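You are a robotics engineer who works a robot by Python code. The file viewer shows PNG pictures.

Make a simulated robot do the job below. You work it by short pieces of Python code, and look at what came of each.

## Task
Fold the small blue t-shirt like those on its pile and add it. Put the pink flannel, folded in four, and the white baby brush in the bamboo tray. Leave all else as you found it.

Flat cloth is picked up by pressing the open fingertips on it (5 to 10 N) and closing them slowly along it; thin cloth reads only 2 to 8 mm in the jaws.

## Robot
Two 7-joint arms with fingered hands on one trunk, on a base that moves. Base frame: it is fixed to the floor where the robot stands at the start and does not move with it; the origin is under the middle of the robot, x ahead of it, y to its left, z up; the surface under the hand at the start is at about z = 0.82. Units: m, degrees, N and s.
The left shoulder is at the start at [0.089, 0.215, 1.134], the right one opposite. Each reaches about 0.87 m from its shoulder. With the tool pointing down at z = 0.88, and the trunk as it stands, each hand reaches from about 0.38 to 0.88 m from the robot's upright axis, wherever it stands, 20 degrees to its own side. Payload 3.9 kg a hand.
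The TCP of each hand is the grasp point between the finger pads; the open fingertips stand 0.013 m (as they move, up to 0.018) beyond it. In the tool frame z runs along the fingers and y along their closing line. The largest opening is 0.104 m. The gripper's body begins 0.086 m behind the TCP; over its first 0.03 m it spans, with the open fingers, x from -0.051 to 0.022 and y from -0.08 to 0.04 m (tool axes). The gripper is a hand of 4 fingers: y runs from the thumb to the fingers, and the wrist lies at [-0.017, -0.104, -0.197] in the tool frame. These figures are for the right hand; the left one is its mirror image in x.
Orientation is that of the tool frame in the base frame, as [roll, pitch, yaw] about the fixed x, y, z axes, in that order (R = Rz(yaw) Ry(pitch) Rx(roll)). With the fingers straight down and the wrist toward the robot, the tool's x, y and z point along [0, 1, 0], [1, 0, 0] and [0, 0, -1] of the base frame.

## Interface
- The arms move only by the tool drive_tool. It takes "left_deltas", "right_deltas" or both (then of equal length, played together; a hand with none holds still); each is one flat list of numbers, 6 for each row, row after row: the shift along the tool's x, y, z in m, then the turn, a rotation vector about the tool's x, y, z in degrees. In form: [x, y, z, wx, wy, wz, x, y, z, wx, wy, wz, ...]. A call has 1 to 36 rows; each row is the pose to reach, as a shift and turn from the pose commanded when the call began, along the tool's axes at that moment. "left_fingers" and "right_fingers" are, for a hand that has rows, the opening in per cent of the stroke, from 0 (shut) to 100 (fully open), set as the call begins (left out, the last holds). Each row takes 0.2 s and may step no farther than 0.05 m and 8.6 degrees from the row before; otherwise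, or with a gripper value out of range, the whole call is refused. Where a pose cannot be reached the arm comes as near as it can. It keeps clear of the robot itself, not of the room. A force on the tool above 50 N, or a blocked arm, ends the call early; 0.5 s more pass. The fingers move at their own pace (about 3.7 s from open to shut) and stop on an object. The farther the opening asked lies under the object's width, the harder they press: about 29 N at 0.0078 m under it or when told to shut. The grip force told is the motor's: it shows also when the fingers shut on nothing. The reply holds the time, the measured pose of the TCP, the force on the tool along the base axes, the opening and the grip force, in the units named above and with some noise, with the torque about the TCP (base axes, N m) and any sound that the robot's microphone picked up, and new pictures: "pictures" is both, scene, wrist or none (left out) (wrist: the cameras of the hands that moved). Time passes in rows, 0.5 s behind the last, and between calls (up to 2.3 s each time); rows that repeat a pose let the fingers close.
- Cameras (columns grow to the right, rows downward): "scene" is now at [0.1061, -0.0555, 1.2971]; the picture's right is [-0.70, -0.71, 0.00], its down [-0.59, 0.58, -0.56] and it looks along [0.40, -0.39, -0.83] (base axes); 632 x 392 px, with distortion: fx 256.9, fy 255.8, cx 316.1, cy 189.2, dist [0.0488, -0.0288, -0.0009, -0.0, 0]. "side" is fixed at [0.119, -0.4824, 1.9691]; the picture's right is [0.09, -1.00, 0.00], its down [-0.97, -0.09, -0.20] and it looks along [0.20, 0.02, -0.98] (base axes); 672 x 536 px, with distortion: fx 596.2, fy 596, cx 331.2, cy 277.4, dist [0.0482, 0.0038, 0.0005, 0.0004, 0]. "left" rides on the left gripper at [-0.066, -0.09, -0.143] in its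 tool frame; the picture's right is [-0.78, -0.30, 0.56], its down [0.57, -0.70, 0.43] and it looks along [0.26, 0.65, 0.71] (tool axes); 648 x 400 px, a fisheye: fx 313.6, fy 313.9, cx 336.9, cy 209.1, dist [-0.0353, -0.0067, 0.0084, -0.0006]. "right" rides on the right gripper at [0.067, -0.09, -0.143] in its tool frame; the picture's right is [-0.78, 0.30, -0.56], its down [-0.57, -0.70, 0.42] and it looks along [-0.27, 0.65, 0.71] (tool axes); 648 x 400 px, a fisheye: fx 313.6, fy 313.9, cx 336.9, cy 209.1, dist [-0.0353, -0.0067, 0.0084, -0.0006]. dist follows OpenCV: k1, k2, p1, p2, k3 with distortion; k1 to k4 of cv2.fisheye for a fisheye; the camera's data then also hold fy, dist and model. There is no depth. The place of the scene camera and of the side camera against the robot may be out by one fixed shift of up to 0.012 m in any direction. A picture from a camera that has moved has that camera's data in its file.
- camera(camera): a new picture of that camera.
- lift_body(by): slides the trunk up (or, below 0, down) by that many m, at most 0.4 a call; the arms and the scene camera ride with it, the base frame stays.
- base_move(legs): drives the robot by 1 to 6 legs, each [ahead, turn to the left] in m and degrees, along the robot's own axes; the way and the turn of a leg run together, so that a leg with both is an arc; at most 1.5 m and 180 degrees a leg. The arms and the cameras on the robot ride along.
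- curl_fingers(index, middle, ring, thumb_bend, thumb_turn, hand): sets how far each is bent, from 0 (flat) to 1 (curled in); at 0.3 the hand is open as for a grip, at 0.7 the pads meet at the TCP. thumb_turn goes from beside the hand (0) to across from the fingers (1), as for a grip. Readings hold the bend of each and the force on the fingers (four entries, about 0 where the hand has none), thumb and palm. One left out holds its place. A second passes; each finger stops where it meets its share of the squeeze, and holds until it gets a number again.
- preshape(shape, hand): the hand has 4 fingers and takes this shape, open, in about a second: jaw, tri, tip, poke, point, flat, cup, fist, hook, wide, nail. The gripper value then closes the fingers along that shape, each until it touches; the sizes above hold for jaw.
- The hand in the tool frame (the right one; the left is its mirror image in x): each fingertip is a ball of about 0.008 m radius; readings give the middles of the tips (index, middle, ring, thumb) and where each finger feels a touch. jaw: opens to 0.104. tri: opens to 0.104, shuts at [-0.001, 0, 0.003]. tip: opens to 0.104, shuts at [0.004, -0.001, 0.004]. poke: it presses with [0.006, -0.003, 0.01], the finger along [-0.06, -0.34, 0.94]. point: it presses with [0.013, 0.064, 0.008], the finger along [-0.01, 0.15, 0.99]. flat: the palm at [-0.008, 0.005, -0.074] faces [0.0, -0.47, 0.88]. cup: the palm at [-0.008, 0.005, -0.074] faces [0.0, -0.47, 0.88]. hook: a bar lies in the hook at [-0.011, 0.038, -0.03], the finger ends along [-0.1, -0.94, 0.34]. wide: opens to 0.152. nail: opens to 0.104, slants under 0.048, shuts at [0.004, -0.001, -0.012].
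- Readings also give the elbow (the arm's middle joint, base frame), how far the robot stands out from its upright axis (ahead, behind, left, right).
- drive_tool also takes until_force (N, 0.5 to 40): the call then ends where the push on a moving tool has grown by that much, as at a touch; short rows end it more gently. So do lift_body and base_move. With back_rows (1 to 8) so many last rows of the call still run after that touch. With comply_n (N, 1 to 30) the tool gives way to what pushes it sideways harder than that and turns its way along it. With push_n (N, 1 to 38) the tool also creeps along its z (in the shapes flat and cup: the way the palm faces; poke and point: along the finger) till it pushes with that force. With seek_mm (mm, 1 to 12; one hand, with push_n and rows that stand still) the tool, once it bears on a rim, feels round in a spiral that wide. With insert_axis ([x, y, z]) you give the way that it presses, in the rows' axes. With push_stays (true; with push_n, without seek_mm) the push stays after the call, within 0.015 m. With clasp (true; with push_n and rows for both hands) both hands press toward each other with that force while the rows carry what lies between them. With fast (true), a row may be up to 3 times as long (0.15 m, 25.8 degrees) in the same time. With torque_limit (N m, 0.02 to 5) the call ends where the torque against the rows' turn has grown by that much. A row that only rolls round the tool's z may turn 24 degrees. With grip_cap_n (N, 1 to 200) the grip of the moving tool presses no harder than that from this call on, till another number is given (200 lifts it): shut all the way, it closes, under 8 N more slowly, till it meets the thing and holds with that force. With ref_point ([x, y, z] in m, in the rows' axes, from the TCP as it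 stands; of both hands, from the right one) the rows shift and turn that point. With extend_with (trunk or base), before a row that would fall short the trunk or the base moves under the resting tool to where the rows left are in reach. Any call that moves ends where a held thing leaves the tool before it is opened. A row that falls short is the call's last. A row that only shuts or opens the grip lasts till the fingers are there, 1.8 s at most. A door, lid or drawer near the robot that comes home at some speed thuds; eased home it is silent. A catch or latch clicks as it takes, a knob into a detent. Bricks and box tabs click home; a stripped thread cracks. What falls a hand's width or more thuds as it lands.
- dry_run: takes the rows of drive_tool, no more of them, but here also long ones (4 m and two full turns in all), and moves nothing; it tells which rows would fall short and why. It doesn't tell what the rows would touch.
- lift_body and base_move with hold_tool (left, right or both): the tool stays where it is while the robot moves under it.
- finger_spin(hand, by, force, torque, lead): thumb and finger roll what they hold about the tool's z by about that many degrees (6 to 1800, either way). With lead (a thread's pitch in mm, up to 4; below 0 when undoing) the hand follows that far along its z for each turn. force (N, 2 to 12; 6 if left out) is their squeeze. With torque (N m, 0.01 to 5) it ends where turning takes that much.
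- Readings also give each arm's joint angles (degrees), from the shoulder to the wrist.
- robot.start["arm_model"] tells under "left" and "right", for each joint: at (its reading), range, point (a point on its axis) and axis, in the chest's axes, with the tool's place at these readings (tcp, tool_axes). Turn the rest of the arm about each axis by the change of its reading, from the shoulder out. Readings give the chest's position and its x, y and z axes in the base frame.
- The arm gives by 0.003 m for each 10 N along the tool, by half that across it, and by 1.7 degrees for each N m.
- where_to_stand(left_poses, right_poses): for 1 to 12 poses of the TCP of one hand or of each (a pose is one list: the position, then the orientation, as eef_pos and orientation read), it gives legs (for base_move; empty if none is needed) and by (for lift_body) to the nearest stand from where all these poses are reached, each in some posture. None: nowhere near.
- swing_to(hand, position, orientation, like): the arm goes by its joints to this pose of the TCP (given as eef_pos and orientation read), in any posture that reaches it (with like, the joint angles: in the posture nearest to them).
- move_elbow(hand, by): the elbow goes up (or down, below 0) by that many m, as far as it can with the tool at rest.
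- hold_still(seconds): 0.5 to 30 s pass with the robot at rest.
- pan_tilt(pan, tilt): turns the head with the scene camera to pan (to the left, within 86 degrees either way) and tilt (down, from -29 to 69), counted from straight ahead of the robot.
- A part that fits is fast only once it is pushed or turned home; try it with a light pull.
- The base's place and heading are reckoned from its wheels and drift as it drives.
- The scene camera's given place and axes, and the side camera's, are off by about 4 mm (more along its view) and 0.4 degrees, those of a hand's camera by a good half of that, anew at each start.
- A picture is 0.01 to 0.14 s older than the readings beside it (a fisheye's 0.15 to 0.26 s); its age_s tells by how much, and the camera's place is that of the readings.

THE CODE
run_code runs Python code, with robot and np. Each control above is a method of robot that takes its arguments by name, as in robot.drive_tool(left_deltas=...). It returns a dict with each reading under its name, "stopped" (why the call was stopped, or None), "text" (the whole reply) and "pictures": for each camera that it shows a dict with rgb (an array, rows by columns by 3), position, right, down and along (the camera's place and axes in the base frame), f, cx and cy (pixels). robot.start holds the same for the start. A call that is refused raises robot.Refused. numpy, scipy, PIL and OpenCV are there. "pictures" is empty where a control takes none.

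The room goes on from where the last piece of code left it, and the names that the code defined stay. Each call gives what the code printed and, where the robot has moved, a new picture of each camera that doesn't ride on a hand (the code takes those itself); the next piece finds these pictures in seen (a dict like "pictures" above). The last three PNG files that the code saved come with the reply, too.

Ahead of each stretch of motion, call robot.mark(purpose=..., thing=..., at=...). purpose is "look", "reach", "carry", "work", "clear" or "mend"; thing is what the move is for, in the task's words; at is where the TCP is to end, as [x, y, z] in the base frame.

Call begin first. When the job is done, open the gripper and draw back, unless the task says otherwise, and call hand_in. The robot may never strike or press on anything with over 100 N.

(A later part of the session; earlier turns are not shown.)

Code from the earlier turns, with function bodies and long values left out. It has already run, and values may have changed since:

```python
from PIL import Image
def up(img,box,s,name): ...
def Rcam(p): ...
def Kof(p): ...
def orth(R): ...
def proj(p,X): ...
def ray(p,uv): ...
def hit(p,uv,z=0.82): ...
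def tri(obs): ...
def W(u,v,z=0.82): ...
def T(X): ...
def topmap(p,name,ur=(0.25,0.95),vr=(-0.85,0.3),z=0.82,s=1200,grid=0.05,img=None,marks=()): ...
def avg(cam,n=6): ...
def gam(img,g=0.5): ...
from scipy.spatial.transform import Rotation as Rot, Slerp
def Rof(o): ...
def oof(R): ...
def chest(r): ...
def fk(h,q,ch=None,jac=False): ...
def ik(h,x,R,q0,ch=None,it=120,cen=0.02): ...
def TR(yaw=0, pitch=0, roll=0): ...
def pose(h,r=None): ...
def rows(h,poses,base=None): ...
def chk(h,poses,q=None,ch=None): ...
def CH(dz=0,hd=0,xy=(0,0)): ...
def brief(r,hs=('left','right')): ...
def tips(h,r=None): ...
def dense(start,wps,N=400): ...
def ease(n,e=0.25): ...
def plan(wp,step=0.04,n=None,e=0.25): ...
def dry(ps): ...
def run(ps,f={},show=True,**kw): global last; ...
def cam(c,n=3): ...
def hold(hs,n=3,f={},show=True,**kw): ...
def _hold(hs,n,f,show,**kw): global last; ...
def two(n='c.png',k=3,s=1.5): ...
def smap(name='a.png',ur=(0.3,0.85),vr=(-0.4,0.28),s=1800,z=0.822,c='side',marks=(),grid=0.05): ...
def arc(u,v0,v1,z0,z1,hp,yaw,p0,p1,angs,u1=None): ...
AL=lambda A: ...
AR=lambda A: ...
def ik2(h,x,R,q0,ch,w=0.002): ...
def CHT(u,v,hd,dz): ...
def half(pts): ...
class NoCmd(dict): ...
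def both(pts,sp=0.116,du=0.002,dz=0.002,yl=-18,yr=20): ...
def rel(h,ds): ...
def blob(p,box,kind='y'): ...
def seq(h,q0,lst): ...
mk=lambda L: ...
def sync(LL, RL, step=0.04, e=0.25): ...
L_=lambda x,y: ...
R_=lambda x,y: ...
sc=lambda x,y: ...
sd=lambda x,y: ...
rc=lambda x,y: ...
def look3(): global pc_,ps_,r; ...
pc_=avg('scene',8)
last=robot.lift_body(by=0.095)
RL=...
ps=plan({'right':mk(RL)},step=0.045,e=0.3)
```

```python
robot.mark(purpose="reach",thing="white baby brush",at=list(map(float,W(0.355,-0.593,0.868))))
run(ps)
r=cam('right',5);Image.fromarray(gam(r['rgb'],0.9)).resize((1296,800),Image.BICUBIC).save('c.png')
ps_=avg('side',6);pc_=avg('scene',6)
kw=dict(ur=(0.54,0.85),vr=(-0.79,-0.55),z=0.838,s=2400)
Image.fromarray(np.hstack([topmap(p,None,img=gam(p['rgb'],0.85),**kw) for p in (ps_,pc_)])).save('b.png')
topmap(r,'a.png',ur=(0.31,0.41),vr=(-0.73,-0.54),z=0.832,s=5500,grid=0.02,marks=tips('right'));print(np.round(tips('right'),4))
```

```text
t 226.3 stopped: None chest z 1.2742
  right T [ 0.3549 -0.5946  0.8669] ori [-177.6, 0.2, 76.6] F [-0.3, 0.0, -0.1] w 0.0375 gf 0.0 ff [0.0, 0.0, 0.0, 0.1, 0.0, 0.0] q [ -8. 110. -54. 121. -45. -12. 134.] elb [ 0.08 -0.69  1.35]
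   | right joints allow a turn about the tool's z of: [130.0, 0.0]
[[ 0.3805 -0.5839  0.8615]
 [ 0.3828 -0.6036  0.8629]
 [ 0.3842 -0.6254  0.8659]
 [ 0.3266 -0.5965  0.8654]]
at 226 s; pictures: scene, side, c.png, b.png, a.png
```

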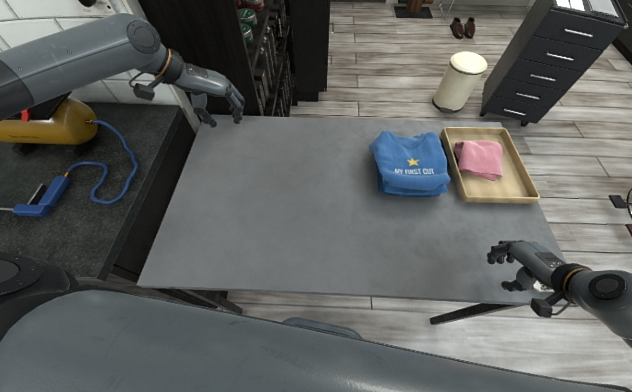

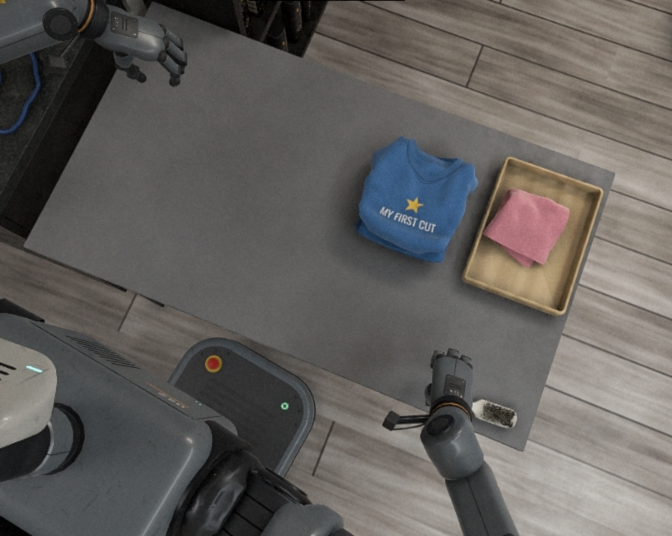

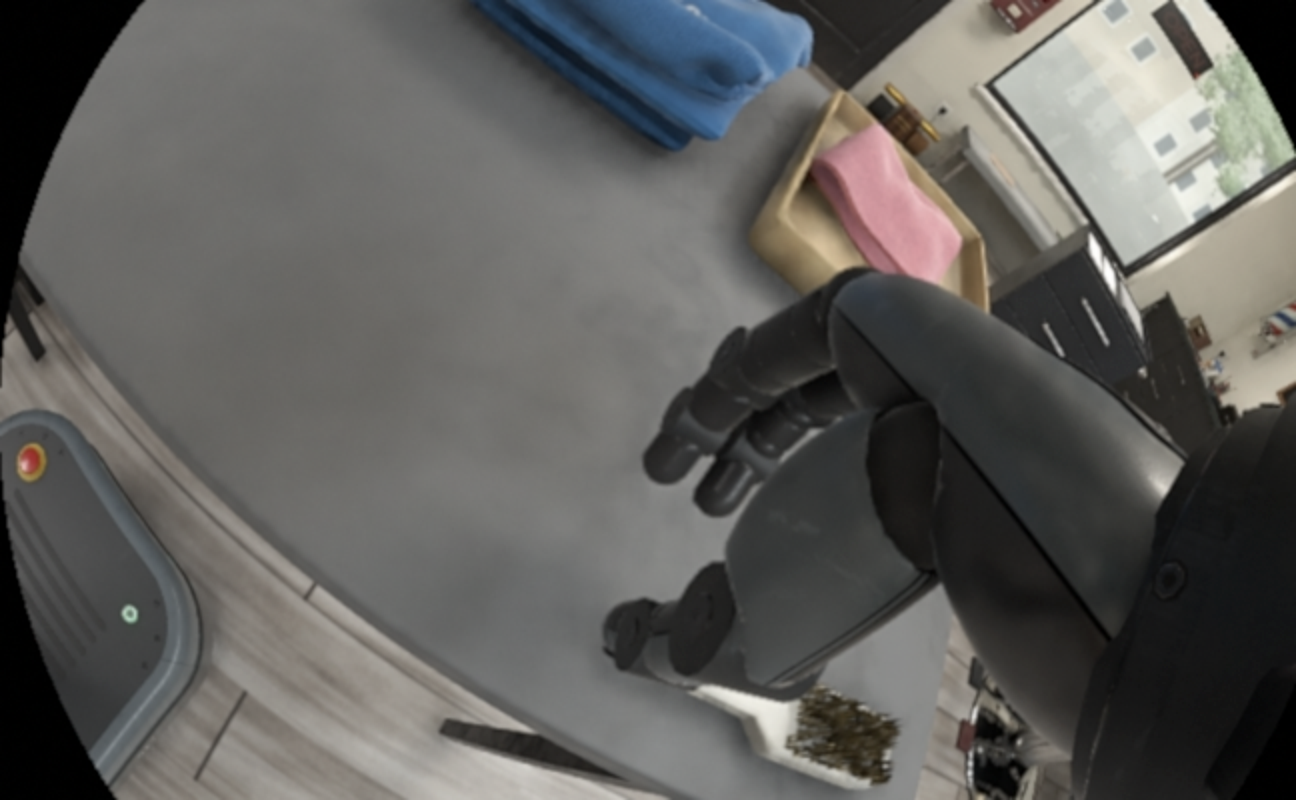

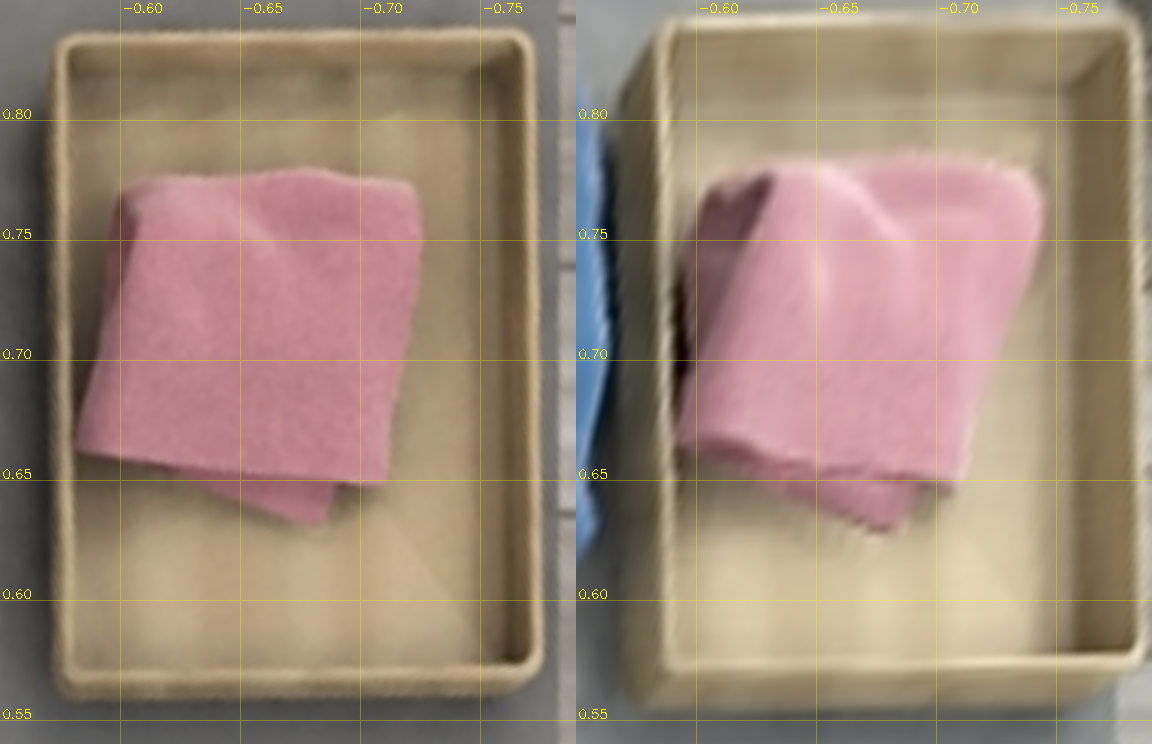

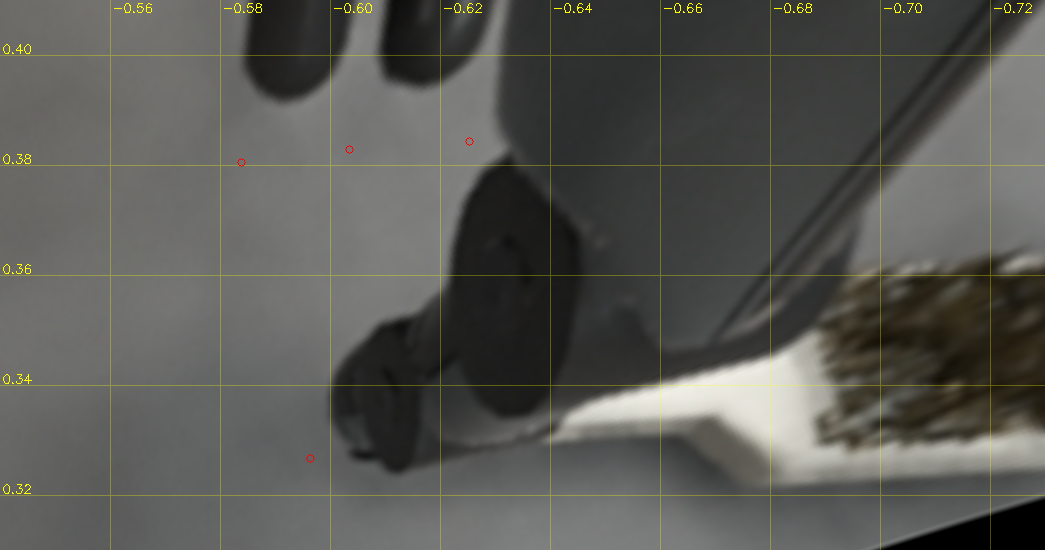

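```python
print(last['text'].split('right_eef_pos')[1])
kw=dict(ur=(0.28,0.41),vr=(-0.80,-0.57),z=0.833,s=4400,grid=0.02)
Image.fromarray(np.vstack([topmap(p,None,**kw) for p in (r,ps_)])).save('a.png')
up(r['rgb'],(320,300,480,400),7,'b.png')
ch=chest(last)
q=np.array(last['right_joint angles'])
seq('right',q,[((0.345,-0.63,0.866),(4,0,0)),((0.34,-0.643,0.855),(4,0,0)),((0.34,-0.643,0.833),(4,0,0)),((0.345,-0.643,0.88),(4,0,0)),((0.40,-0.643,0.92),(3,0,0)),((0.50,-0.643,0.92),(2,0,0)),((0.60,-0.643,0.89),(0,0,0))]);print()
seq('right',np.array([-46,64,1,133,33,-38,23.]),[((0.355,-0.595,0.867),(3,-3,0)),((0.34,-0.643,0.855),(4,0,0)),((0.34,-0.643,0.833),(4,0,0)),((0.345,-0.643,0.88),(4,0,0)),((0.40,-0.643,0.92),(3,0,0)),((0.50,-0.643,0.92),(2,0,0)),((0.60,-0.643,0.89),(0,0,0))])
```

```text
: [0.1691, -0.6715, 0.8669]
right_orientation: [-177.6, 0.2, 76.6]
right_wrist_force: [-0.3, 0.0, -0.1]
right_moment: [-0.01, -0.07, -0.01]
right_grip_width: 0.0375
right_grasp_force: 0.0
right_shape: jaw
right_bend: [0.56, 0.56, 0.56, 0.56, 1.0]
right_finger forces: [0.0, 0.0, 0.0, 0.1, 0.0, 0.0]
right_fingertips: [[0.0092, 0.0263, 0.0043], [-0.0106, 0.0274, 0.0029], [-0.0324, 0.0275, 0.0], [-0.0003, -0.0283, 0.0027]]
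right_joint angles: [-8.1, 110.3, -54.0, 121.4, -45.1, -12.3, 134.0]
right_elbow: [-0.1239, -0.6841, 1.3502]
right joints allow a turn about the tool's z of: [130.0, 0.0]
trunk travel left (down, up): [-0.727, 0.213]
robot x, y, heading: [0.0088, -0.1915, -24.7]
stands out: [0.62, 0.24, 0.56, 0.57]
chest position: [0.0088, -0.1919, 1.2742]
chest axes: [[0.9101, -0.4145, 0.0], [0.4145, 0.9101, 0.0002], [-0.0001, -0.0001, 1.0]]
head pan, tilt: [10.0, 57.9]
right (0.345, -0.63, 0.866) (4, 0, 0) [ 27. 112. -87. 116. -81.  -9. 169.] err 0.0043 1.4 elb [ 0.08 -0.69  1.36]
right (0.34, -0.643, 0.855) (4, 0, 0) [ 25. 111. -87. 114. -82. -10. 169.] err 0.0070 2.3 elb [ 0.08 -0.69  1.35]
right (0.34, -0.643, 0.833) (4, 0, 0) [-41.  96. -14. 107. -89.  -0. 169.] err 0.0048 1.6 elb [ 0.03 -0.69  1.3 ]
right (0.345, -0.643, 0.88) (4, 0, 0) [  55.  115. -115.  116.  -84.   -6.  169.] err 0.0078 2.6 elb [ 0.06 -0.68  1.37]
right (0.4, -0.643, 0.92) (3, 0, 0) [  91.  118. -142.  114.  -57.    4.  141.] err 0.0002 0.1 elb [ 0.05 -0.68  1.36]
right (0.5, -0.643, 0.92) (2, 0, 0) [  93.   97. -140.  102.  -48.    2.  149.] err 0.0000 0.0 elb [ 0.15 -0.69  1.36]
right (0.6, -0.643, 0.89) (0, 0, 0) [  80.   79. -126.   83.  -38.    4.  150.] err 0.0000 0.0 elb [ 0.24 -0.67  1.32]

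right (0.355, -0.595, 0.867) (3, -3, 0) [-46.  64.   0. 133.  34. -38.  23.] err 0.0000 0.0 elb [-0.07 -0.64  1.19]
right (0.34, -0.643, 0.855) (4, 0, 0) [-52.  68.   5. 126.  42. -25.  16.] err 0.0000 0.0 elb [-0.07 -0.64  1.22]
right (0.34, -0.643, 0.833) (4, 0, 0) [-48.  66.  -0. 123.  40. -24.  15.] err 0.0000 0.0 elb [-0.07 -0.64  1.2 ]
right (0.345, -0.643, 0.88) (4, 0, 0) [-55.  70.  10. 129.  46. -27.  16.] err 0.0000 0.0 elb [-0.07 -0.65  1.23]
right (0.4, -0.643, 0.92) (3, 0, 0) [-46.  76.  11. 129.  50. -34.  22.] err 0.0000 0.0 elb [-0.03 -0.67  1.24]
right (0.5, -0.643, 0.92) (2, 0, 0) [-13.  71.  -9. 117.  51. -45.  21.] err 0.0000 0.0 elb [ 0.05 -0.68  1.18]
right (0.6, -0.643, 0.89) (0, 0, 0) [ 11.  58. -23.  97.  47. -49.  18.] err 0.0000 0.0 elb [ 0.15 -0.65  1.12]
at 226 s; pictures: a.png, b.png
```

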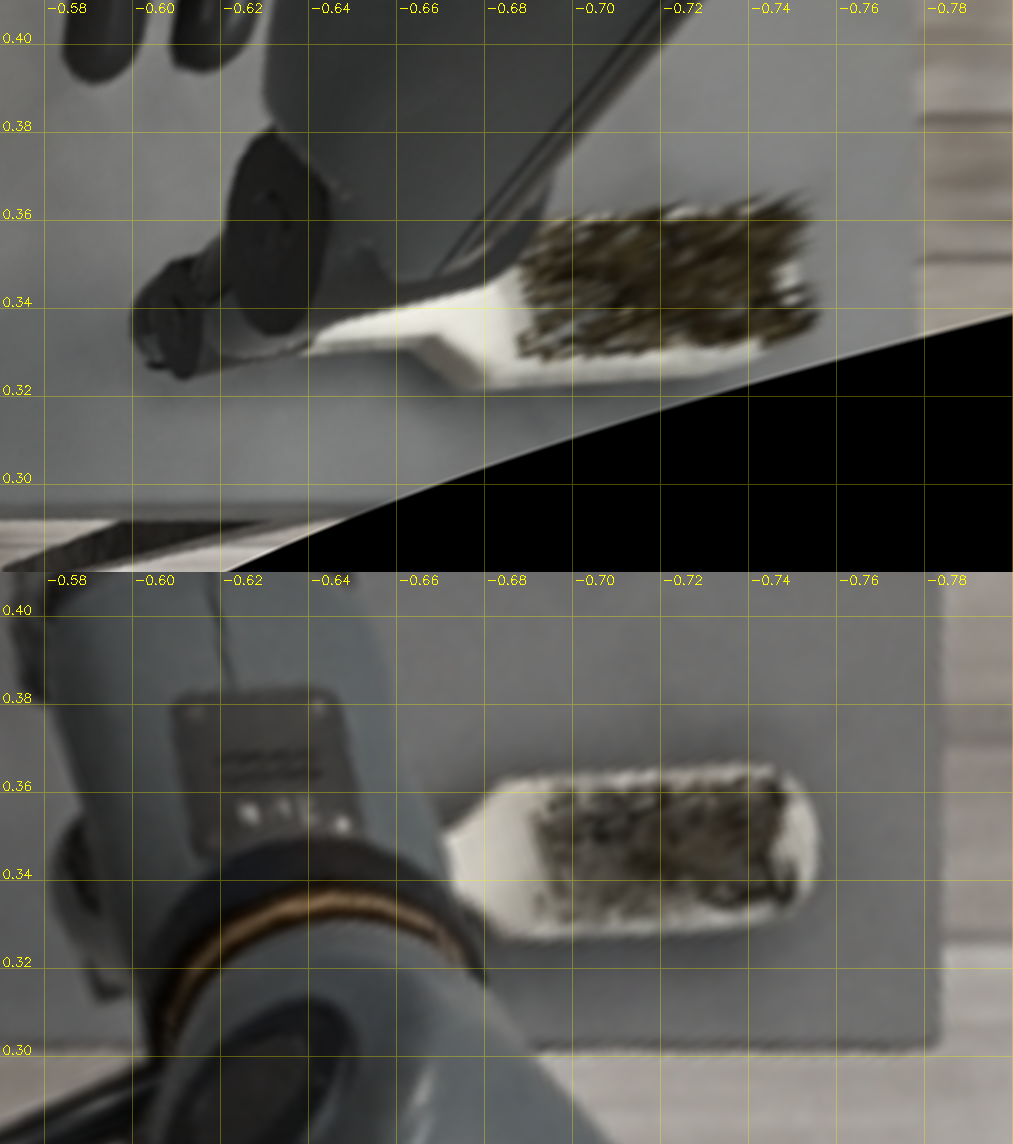

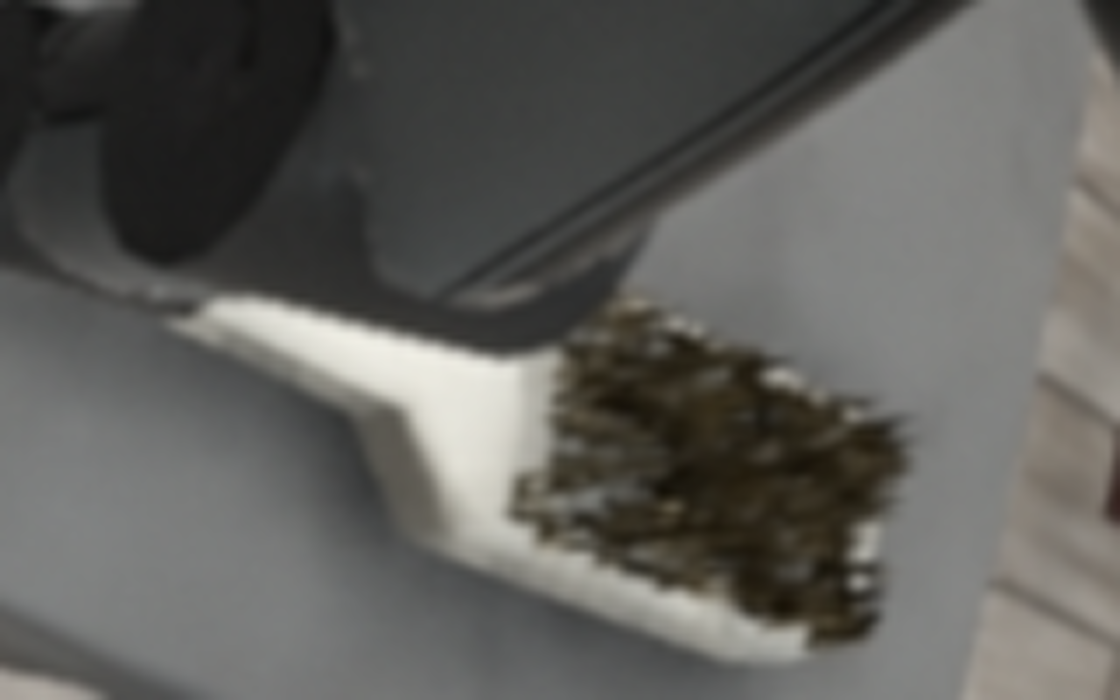

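```python
q=np.array(last['right_joint angles'],float)
x0,R0_,J,P=fk('right',q,ch,jac=True);prev=None
for k in range(160):
    x,R,J,P=fk('right',q,ch,jac=True)
    n=np.linalg.svd(J)[2][-1]
    if prev is None:
        dz=fk('right',q+n,ch)[2][3][2]-P[3][2]; n=n*(-1 if dz>0 else 1)
    elif n@prev<0: n=-n
    prev=n
    e=np.r_[x0-x,Rot.from_matrix(R0_@R.T).as_rotvec()]
    if k%8==0: print(q.round(),T(P[3]).round(3),'smin %.3f'%np.linalg.svd(J)[1][-1])
    q=q+2*n+np.degrees(np.linalg.pinv(J)@e)
```

```text
[ -8. 110. -54. 121. -45. -12. 134.] [ 0.078 -0.691  1.35 ] smin 0.033
[-19. 110. -43. 121. -44. -12. 134.] [ 0.077 -0.691  1.349] smin 0.028
[-30. 110. -31. 120. -43. -12. 133.] [ 0.075 -0.691  1.348] smin 0.022
[-41. 109. -20. 120. -41. -12. 130.] [ 0.071 -0.69   1.346] smin 0.014
[-49. 106. -13. 120. -34. -12. 121.] [ 0.06  -0.691  1.339] smin 0.016
[-51. 103. -10. 122. -25. -13. 109.] [ 0.047 -0.691  1.33 ] smin 0.026
[-52. 100.  -9. 124. -16. -14.  97.] [ 0.034 -0.69   1.319] smin 0.037
[-52.  96.  -8. 125.  -6. -16.  85.] [ 0.02  -0.689  1.308] smin 0.048
[-51.  92.  -7. 127.   3. -18.  72.] [ 0.005 -0.686  1.295] smin 0.061
[-51.  87.  -5. 129.  11. -21.  60.] [-0.011 -0.681  1.278] smin 0.076
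[-50.  81.  -4. 130.  19. -25.  49.] [-0.028 -0.673  1.258] smin 0.092
[-49.  74.  -2. 132.  26. -30.  37.] [-0.046 -0.661  1.232] smin 0.109
[-47.  66.  -0. 133.  32. -35.  26.] [-0.064 -0.642  1.2  ] smin 0.123
[-45.  57.   2. 133.  35. -42.  16.] [-0.078 -0.617  1.165] smin 0.136
[-43.  47.   4. 134.  36. -49.   6.] [-0.085 -0.584  1.127] smin 0.150
[-40.  36.   6. 134.  36. -56.  -2.] [-0.083 -0.545  1.09 ] smin 0.163
[-37.  25.   9. 134.  35. -63. -11.] [-0.072 -0.503  1.057] smin 0.176
[-33.  15.  12. 134.  32. -70. -19.] [-0.052 -0.459  1.03 ] smin 0.183
[-29.   4.  16. 133.  29. -76. -27.] [-0.023 -0.417  1.01 ] smin 0.183
[-24.  -6.  20. 133.  25. -82. -35.] [ 0.013 -0.377  0.999] smin 0.177
at 226 s; pictures: none, as the robot has not moved
```

```python
robot.mark(purpose="mend",thing="white baby brush: get a calm arm posture above it",at=list(map(float,W(0.355,-0.595,0.917))))
last=robot.lift_body(by=0.05);brief(last,('right',))
last=robot.move_elbow(hand='right',by=-0.21);brief(last,('right',))
r=cam('right',5);ps_=avg('side',4)
kw=dict(ur=(0.28,0.41),vr=(-0.80,-0.57),z=0.833,s=4400,grid=0.02)
Image.fromarray(np.vstack([topmap(p,None,**kw) for p in (r,ps_)])).save('a.png')
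```

```text
t 227.6 stopped: None chest z 1.3246
  right T [ 0.3555 -0.5948  0.9165] ori [-177.6, 0.2, 76.7] F [-0.6, -0.1, -0.1] w 0.0375 gf 0.0 ff [0.1, 0.0, 0.0, 0.0, 0.0, 0.0] q [ -4. 110. -58. 122. -45. -12. 134.] elb [ 0.08 -0.69  1.4 ]
t 230.2 stopped: None chest z 1.324
  right T [ 0.3556 -0.5947  0.9173] ori [-177.5, 0.1, 76.8] F [-0.4, -0.2, -0.1] w 0.0375 gf 0.0 ff [0.0, 0.1, 0.0, 0.0, 0.0, 0.0] q [-48.  75.  -2. 132.  27. -30.  37.] elb [-0.04 -0.66  1.28]
   | right hand out of reach, approached as far as the arm can: row 1
at 230 s; pictures: scene, side, a.png
```

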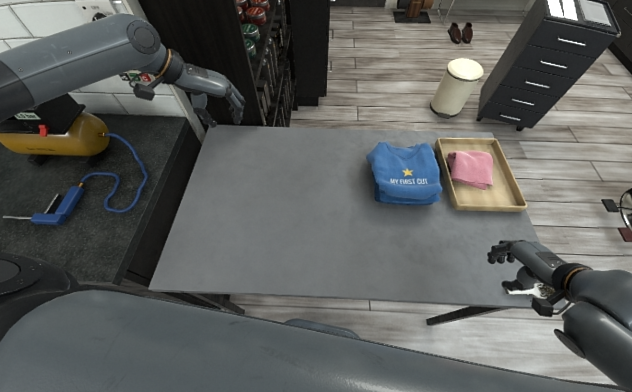

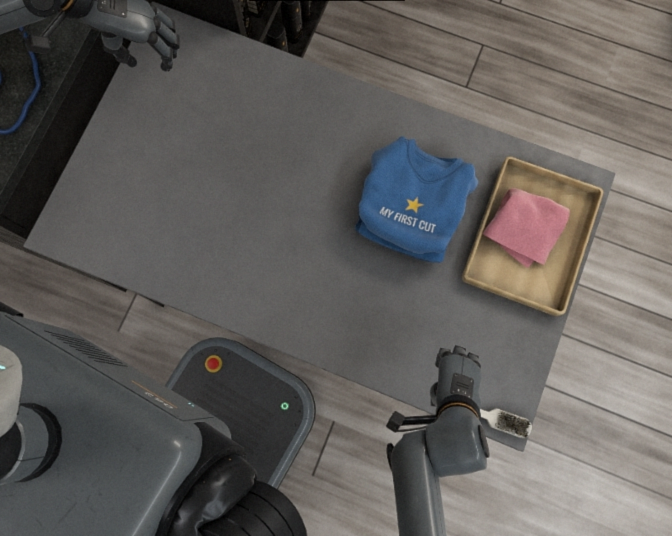

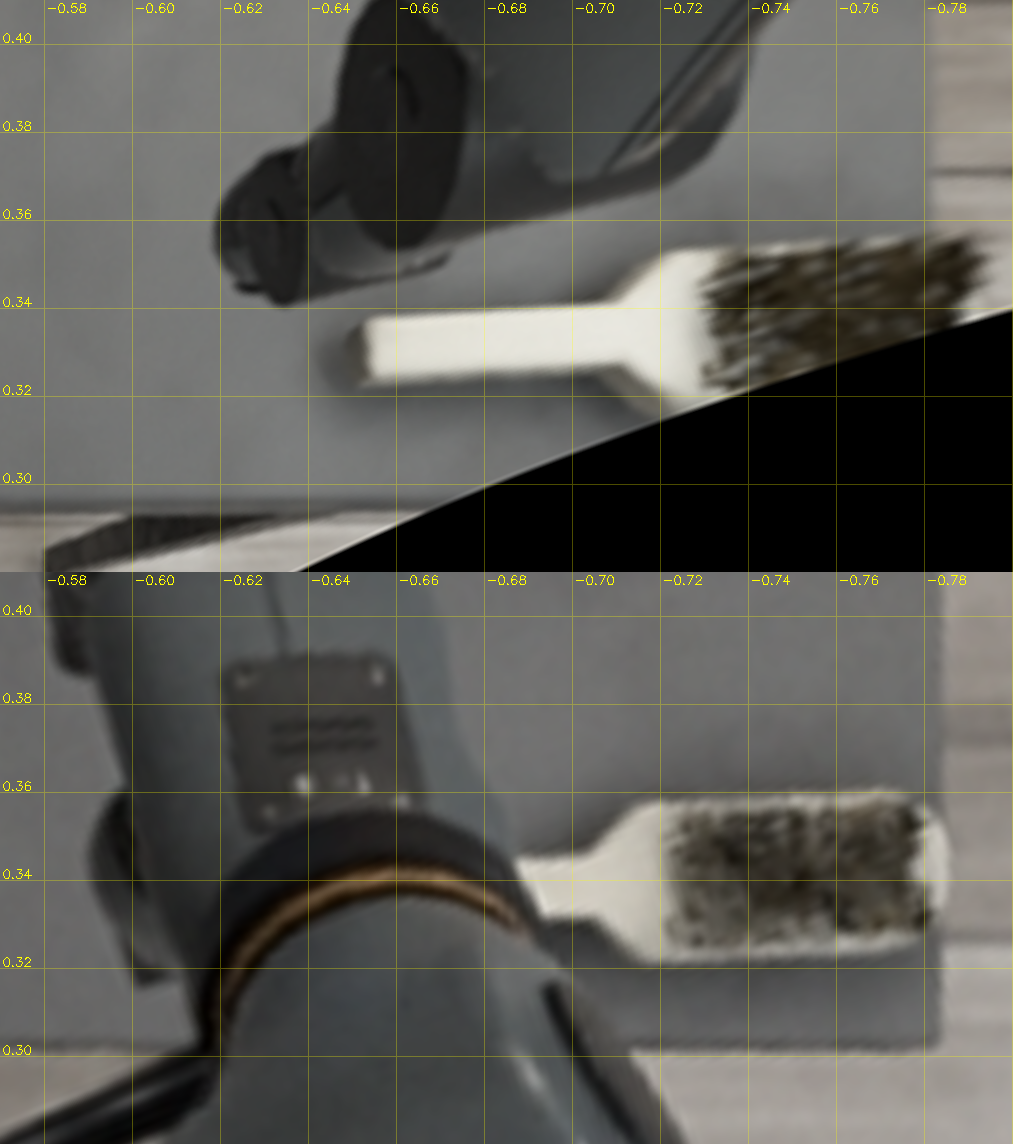

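```python
pc_=avg('scene',2);p223=dict(pc_);p223['position']=np.array(pc_['position'])-np.array([0,0,0.0514])
print('handle end at t=223:',T(hit(p223,(480.5,278.5),0.833)).round(3))
ch=chest(last);q=np.array(last['right_joint angles'],float)
for dz in (0,-0.08):
    ch=(chest(last)[0]+np.array([0,0,dz]),chest(last)[1])
    seq('right',q,[((0.34,-0.66,0.905+dz*0),(3,-3,0)),((0.333,-0.688,0.87),(3,-3,0)),((0.333,-0.688,0.834),(3,-3,0)),((0.34,-0.68,0.88),(3,-3,0)),((0.45,-0.66,0.92),(3,-3,0))]);print()
ch=chest(last)
seq('right',q,[((0.333,-0.688,0.917),(3,-3,0))])
seq('right',q,[((0.333,-0.688,0.917),(3,-3,-12))])
seq('right',q,[((0.333,-0.688,0.917),(3,-3,12))])
a=robot.camera(camera='side');print(a['text']);print({k:v for k,v in a['pictures']['side'].items() if k!='rgb'})
```

```text
handle end at t=223: [[ 0.349 -0.562  0.833]]
right (0.34, -0.66, 0.905) (3, -3, 0) [-55.  83.   2. 123.  36. -17.  34.] err 0.0000 0.0 elb [-0.03 -0.67  1.32]
right (0.333, -0.688, 0.87) (3, -3, 0) [-47.  83.  -8. 115.  39. -12.  30.] err 0.0000 0.0 elb [-0.02 -0.68  1.31]
right (0.333, -0.688, 0.834) (3, -3, 0) [-38.  78. -16. 110.  38. -12.  26.] err 0.0000 0.0 elb [-0.02 -0.67  1.27]
right (0.34, -0.68, 0.88) (3, -3, 0) [-48.  83.  -5. 117.  39. -14.  30.] err 0.0000 0.0 elb [-0.02 -0.68  1.31]
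right (0.45, -0.66, 0.92) (3, -3, 0) [-20.  82. -16. 116.  51. -30.  26.] err 0.0000 0.0 elb [ 0.04 -0.69  1.27]

right (0.34, -0.66, 0.905) (3, -3, 0) [-63.  71.  27. 134.  61. -35.  10.] err 0.0000 0.0 elb [-0.08 -0.64  1.23]
right (0.333, -0.688, 0.87) (3, -3, 0) [-60.  73.  21. 127.  63. -30.   5.] err 0.0000 0.0 elb [-0.07 -0.65  1.23]
right (0.333, -0.688, 0.834) (3, -3, 0) [-53.  71.  12. 123.  59. -28.   5.] err 0.0000 0.0 elb [-0.06 -0.65  1.21]
right (0.34, -0.68, 0.88) (3, -3, 0) [-58.  71.  22. 129.  62. -33.   6.] err 0.0000 0.0 elb [-0.07 -0.65  1.22]
right (0.45, -0.66, 0.92) (3, -3, 0) [-31.  81.   7. 123.  62. -42.  19.] err 0.0000 0.0 elb [ 0.02 -0.69  1.21]

right (0.333, -0.688, 0.917) (3, -3, 0) [-63.  88.  10. 121.  45. -12.  29.] err 0.0000 0.0 elb [-0.02 -0.68  1.35]
right (0.333, -0.688, 0.917) (3, -3, -12) [-56.  74.   6. 125.  22. -26.  32.] err 0.0000 0.0 elb [-0.06 -0.65  1.3 ]
right (0.333, -0.688, 0.917) (3, -3, 12) [-46.  62.  18. 116.  85. -42. -16.] err 0.0000 0.0 elb [-0.07 -0.64  1.24]
taken
{'position': array([ 0.119 , -0.4824,  1.9691]), 'right': array([ 0.0931, -0.9957,  0.    ]), 'down': array([-0.9749, -0.0912, -0.2032]), 'along': array([ 0.2023,  0.0189, -0.9791]), 'f': 596.2, 'cx': 331.2, 'cy': 277.4, 'fy': 596.0, 'dist': array([0.0482, 0.0038, 0.0005, 0.0004, 0.    ]), 'model': 'radial', 'age_s': 0.101}
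at 230 s; pictures: none, as the robot has not moved
```

```python
robot.mark(purpose="reach",thing="white baby brush",at=list(map(float,W(0.333,-0.683,0.862))))
ps=plan({'right':mk([((0.34,-0.66,0.897),(3,-3,-4)),((0.333,-0.682,0.864),(3,-3,-5))])},step=0.025)
print(len(ps['right']))
if dry({'right':ps['right']+mk([((0.333,-0.683,0.833),(3,-3,-5))])}): run(ps,{'right':31},until_force=None) if False else run(ps,{'right':31})
r=cam('right',3);ps_=avg('side',2)
kw=dict(ur=(0.28,0.41),vr=(-0.82,-0.60),z=0.833,s=4400,grid=0.02,marks=tips('right'))
Image.fromarray(np.vstack([topmap(p,None,**kw) for p in (r,ps_)])).save('a.png')
Image.fromarray(gam(r['rgb'],0.9)).resize((1296,800),Image.BICUBIC).save('c.png');print(np.round(tips('right'),4))
```

```text
6
dry: every row is in reach
t 232.4 stopped: None chest z 1.324
  right T [ 0.3321 -0.6825  0.8643] ori [-176.8, 4.8, 76.4] F [0.0, -0.4, 0.0] w 0.0327 gf 0.1 ff [0.1, 0.0, 0.0, 0.0, 0.0, 0.0] q [-46.  75.  -6. 116.  28. -19.  30.] elb [-0.04 -0.66  1.28]
   | right joints allow a turn about the tool's z of: [250.0, -20.0]
[[ 0.3548 -0.6723  0.8588]
 [ 0.3567 -0.6929  0.8602]
 [ 0.3581 -0.7127  0.8652]
 [ 0.3071 -0.6842  0.8628]]
at 232 s; pictures: scene, side, a.png, c.png
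```

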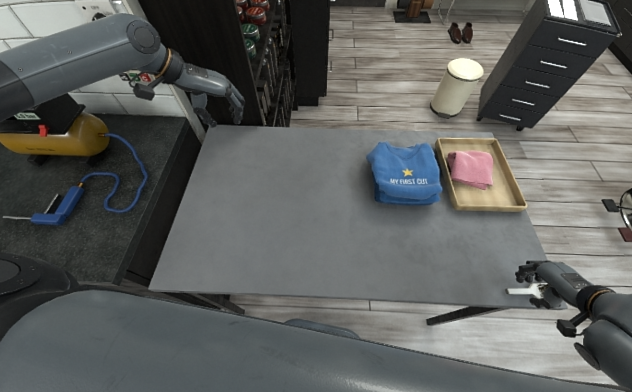

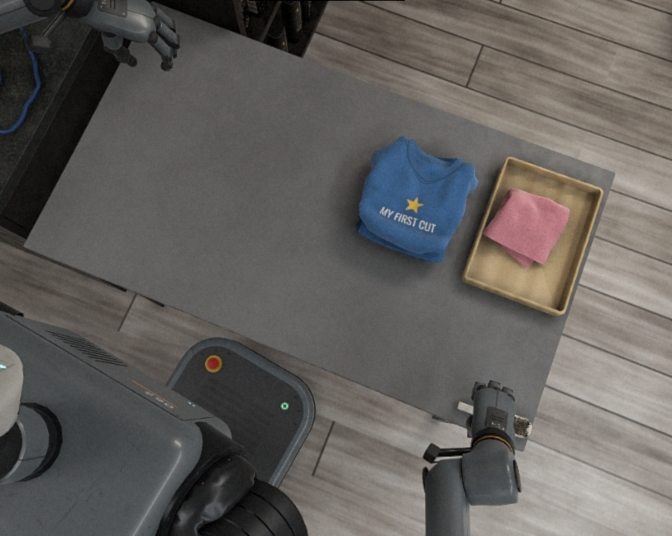

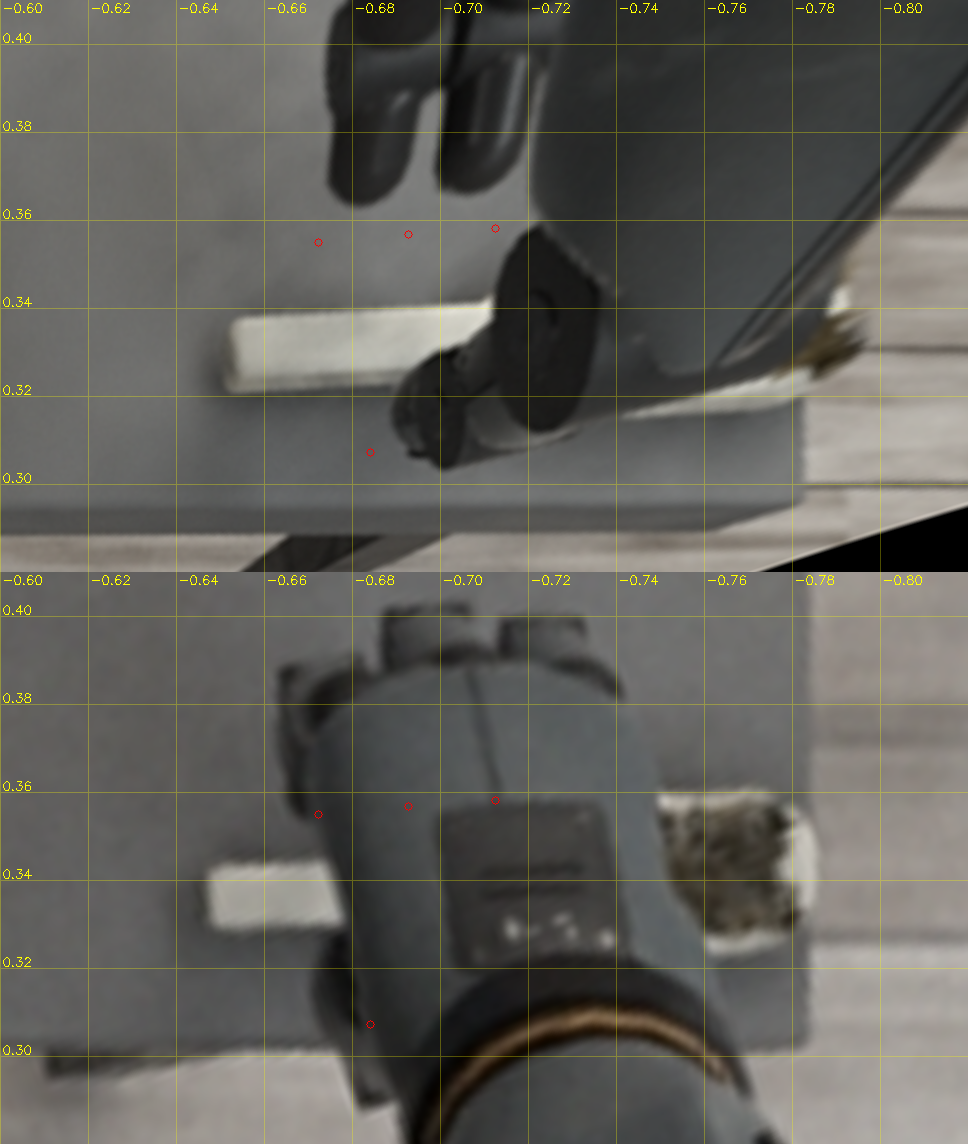

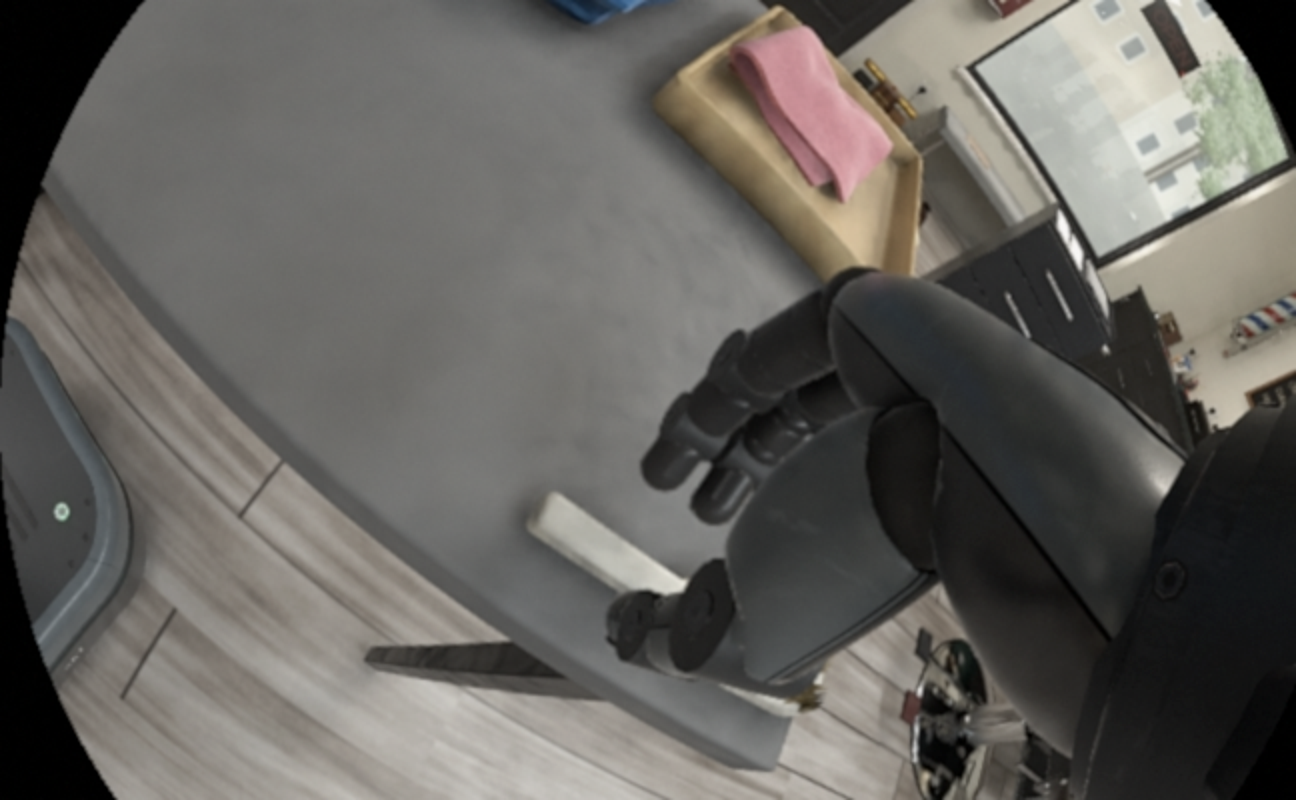

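```python
ps=plan({'right':mk([((0.333,-0.684,0.846),(3,0,-2)),((0.333,-0.684,0.8295),(3,0,-2))])},step=0.008)
print(len(ps['right']))
run(ps,until_force=2.5)
print(np.round(tips('right'),4))
r=cam('right',2);Image.fromarray(gam(r['rgb'],0.9)).resize((1296,800),Image.BICUBIC).save('c.png')
```

```text
7
t 234.8 stopped: stopped in row 7 (right hand): the force on the tool changed by as much as was asked; the commanded pose now lies on the row's line, as far along as the tool got chest z 1.324
  right T [ 0.3333 -0.6841  0.8325] ori [180.0, 2.5, 76.2] F [-0.4, -0.2, 0.6] w 0.0329 gf 0.0 ff [0.3, 0.1, 0.0, 0.0, 0.1, 0.0] q [-41.  71. -12. 110.  29. -13.  27.] elb [-0.04 -0.66  1.25]
   | right_touch: [[0.0133, 0.025, 0.0128], -, -, -]
   | right joints allow a turn about the tool's z of: [250.0, -20.0]
   | stopped in row 7 (right hand): the force on the tool changed by as much as was asked; the commanded pose now lies on the row's line, as far along as the tool got
[[ 0.3562 -0.6737  0.8287]
 [ 0.3581 -0.6943  0.8293]
 [ 0.3592 -0.7143  0.8335]
 [ 0.3084 -0.6857  0.8296]]
at 235 s; pictures: scene, side, c.png
```

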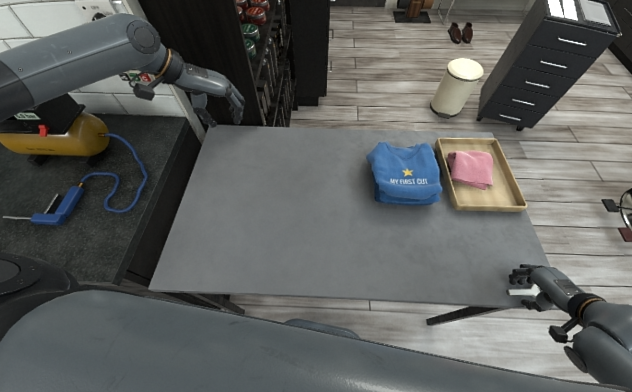

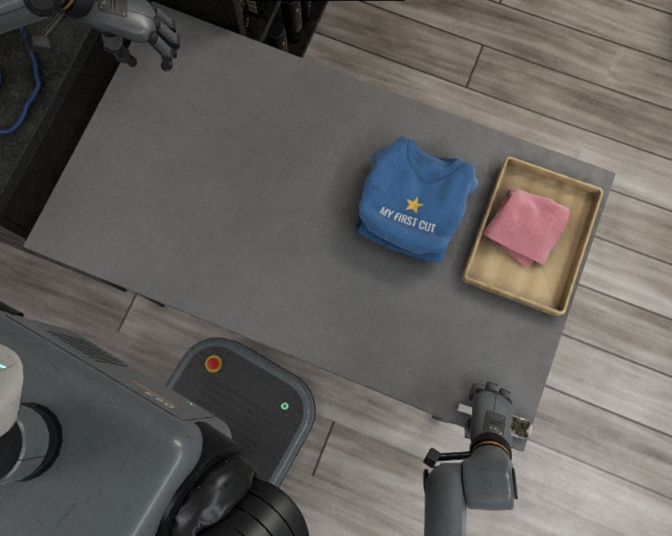

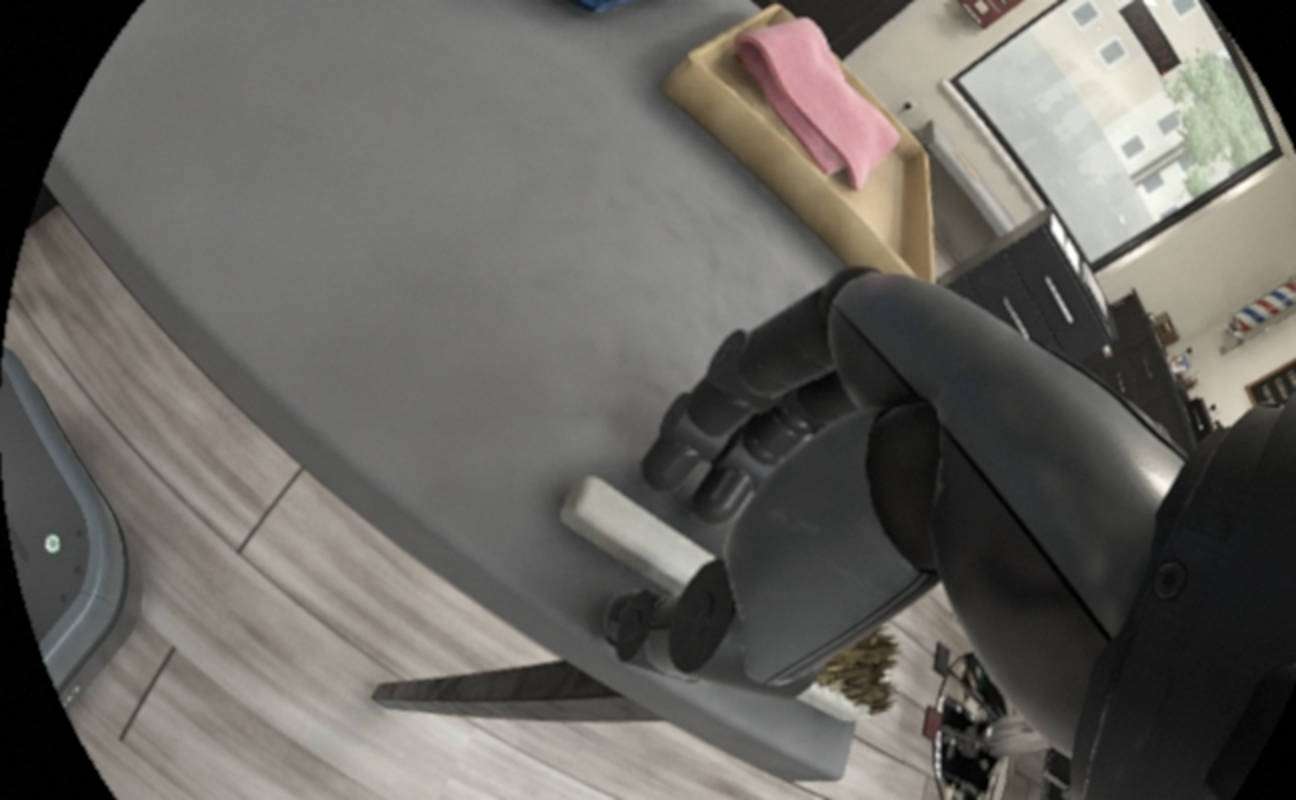

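```python
hold(('right',),7,{'right':0},grip_cap_n=16)
print(np.round(tips('right'),4),last['right_fingertips'])
r=cam('right',2);Image.fromarray(gam(r['rgb'],0.9)).resize((1296,800),Image.BICUBIC).save('c.png')
```

```text
t 237.8 stopped: None chest z 1.324
  right T [ 0.3327 -0.6838  0.8329] ori [180.0, 2.1, 76.3] F [-0.6, -0.8, 2.6] w 0.006 gf 15.8 ff [8.0, 6.7, 2.4, 0.0, 17.3, 0.0] q [-41.  71. -13. 110.  30. -12.  27.] elb [-0.04 -0.66  1.25]
   | left_mean force: [0.31, -0.34, -0.25]
   | right_mean force: [-0.39, -0.4, 1.62]
   | right_touch: [[0.0077, 0.0069, 0.0033], [-0.0103, 0.0038, 0.0045], [-0.0281, 0.0013, 0.0031], [-0.0001, -0.0089, 0.0028]]
   | right joints allow a turn about the tool's z of: [250.0, -20.0]
[[ 0.3438 -0.6752  0.8284]
 [ 0.3422 -0.694   0.8295]
 [ 0.341  -0.7134  0.8345]
 [ 0.3185 -0.6853  0.8302]] [[0.0082, 0.0115, 0.0042], [-0.0105, 0.0089, 0.0038], [-0.03, 0.0067, -0.0005], [-0.0006, -0.0143, 0.0027]]
at 238 s; pictures: scene, side, c.png
```

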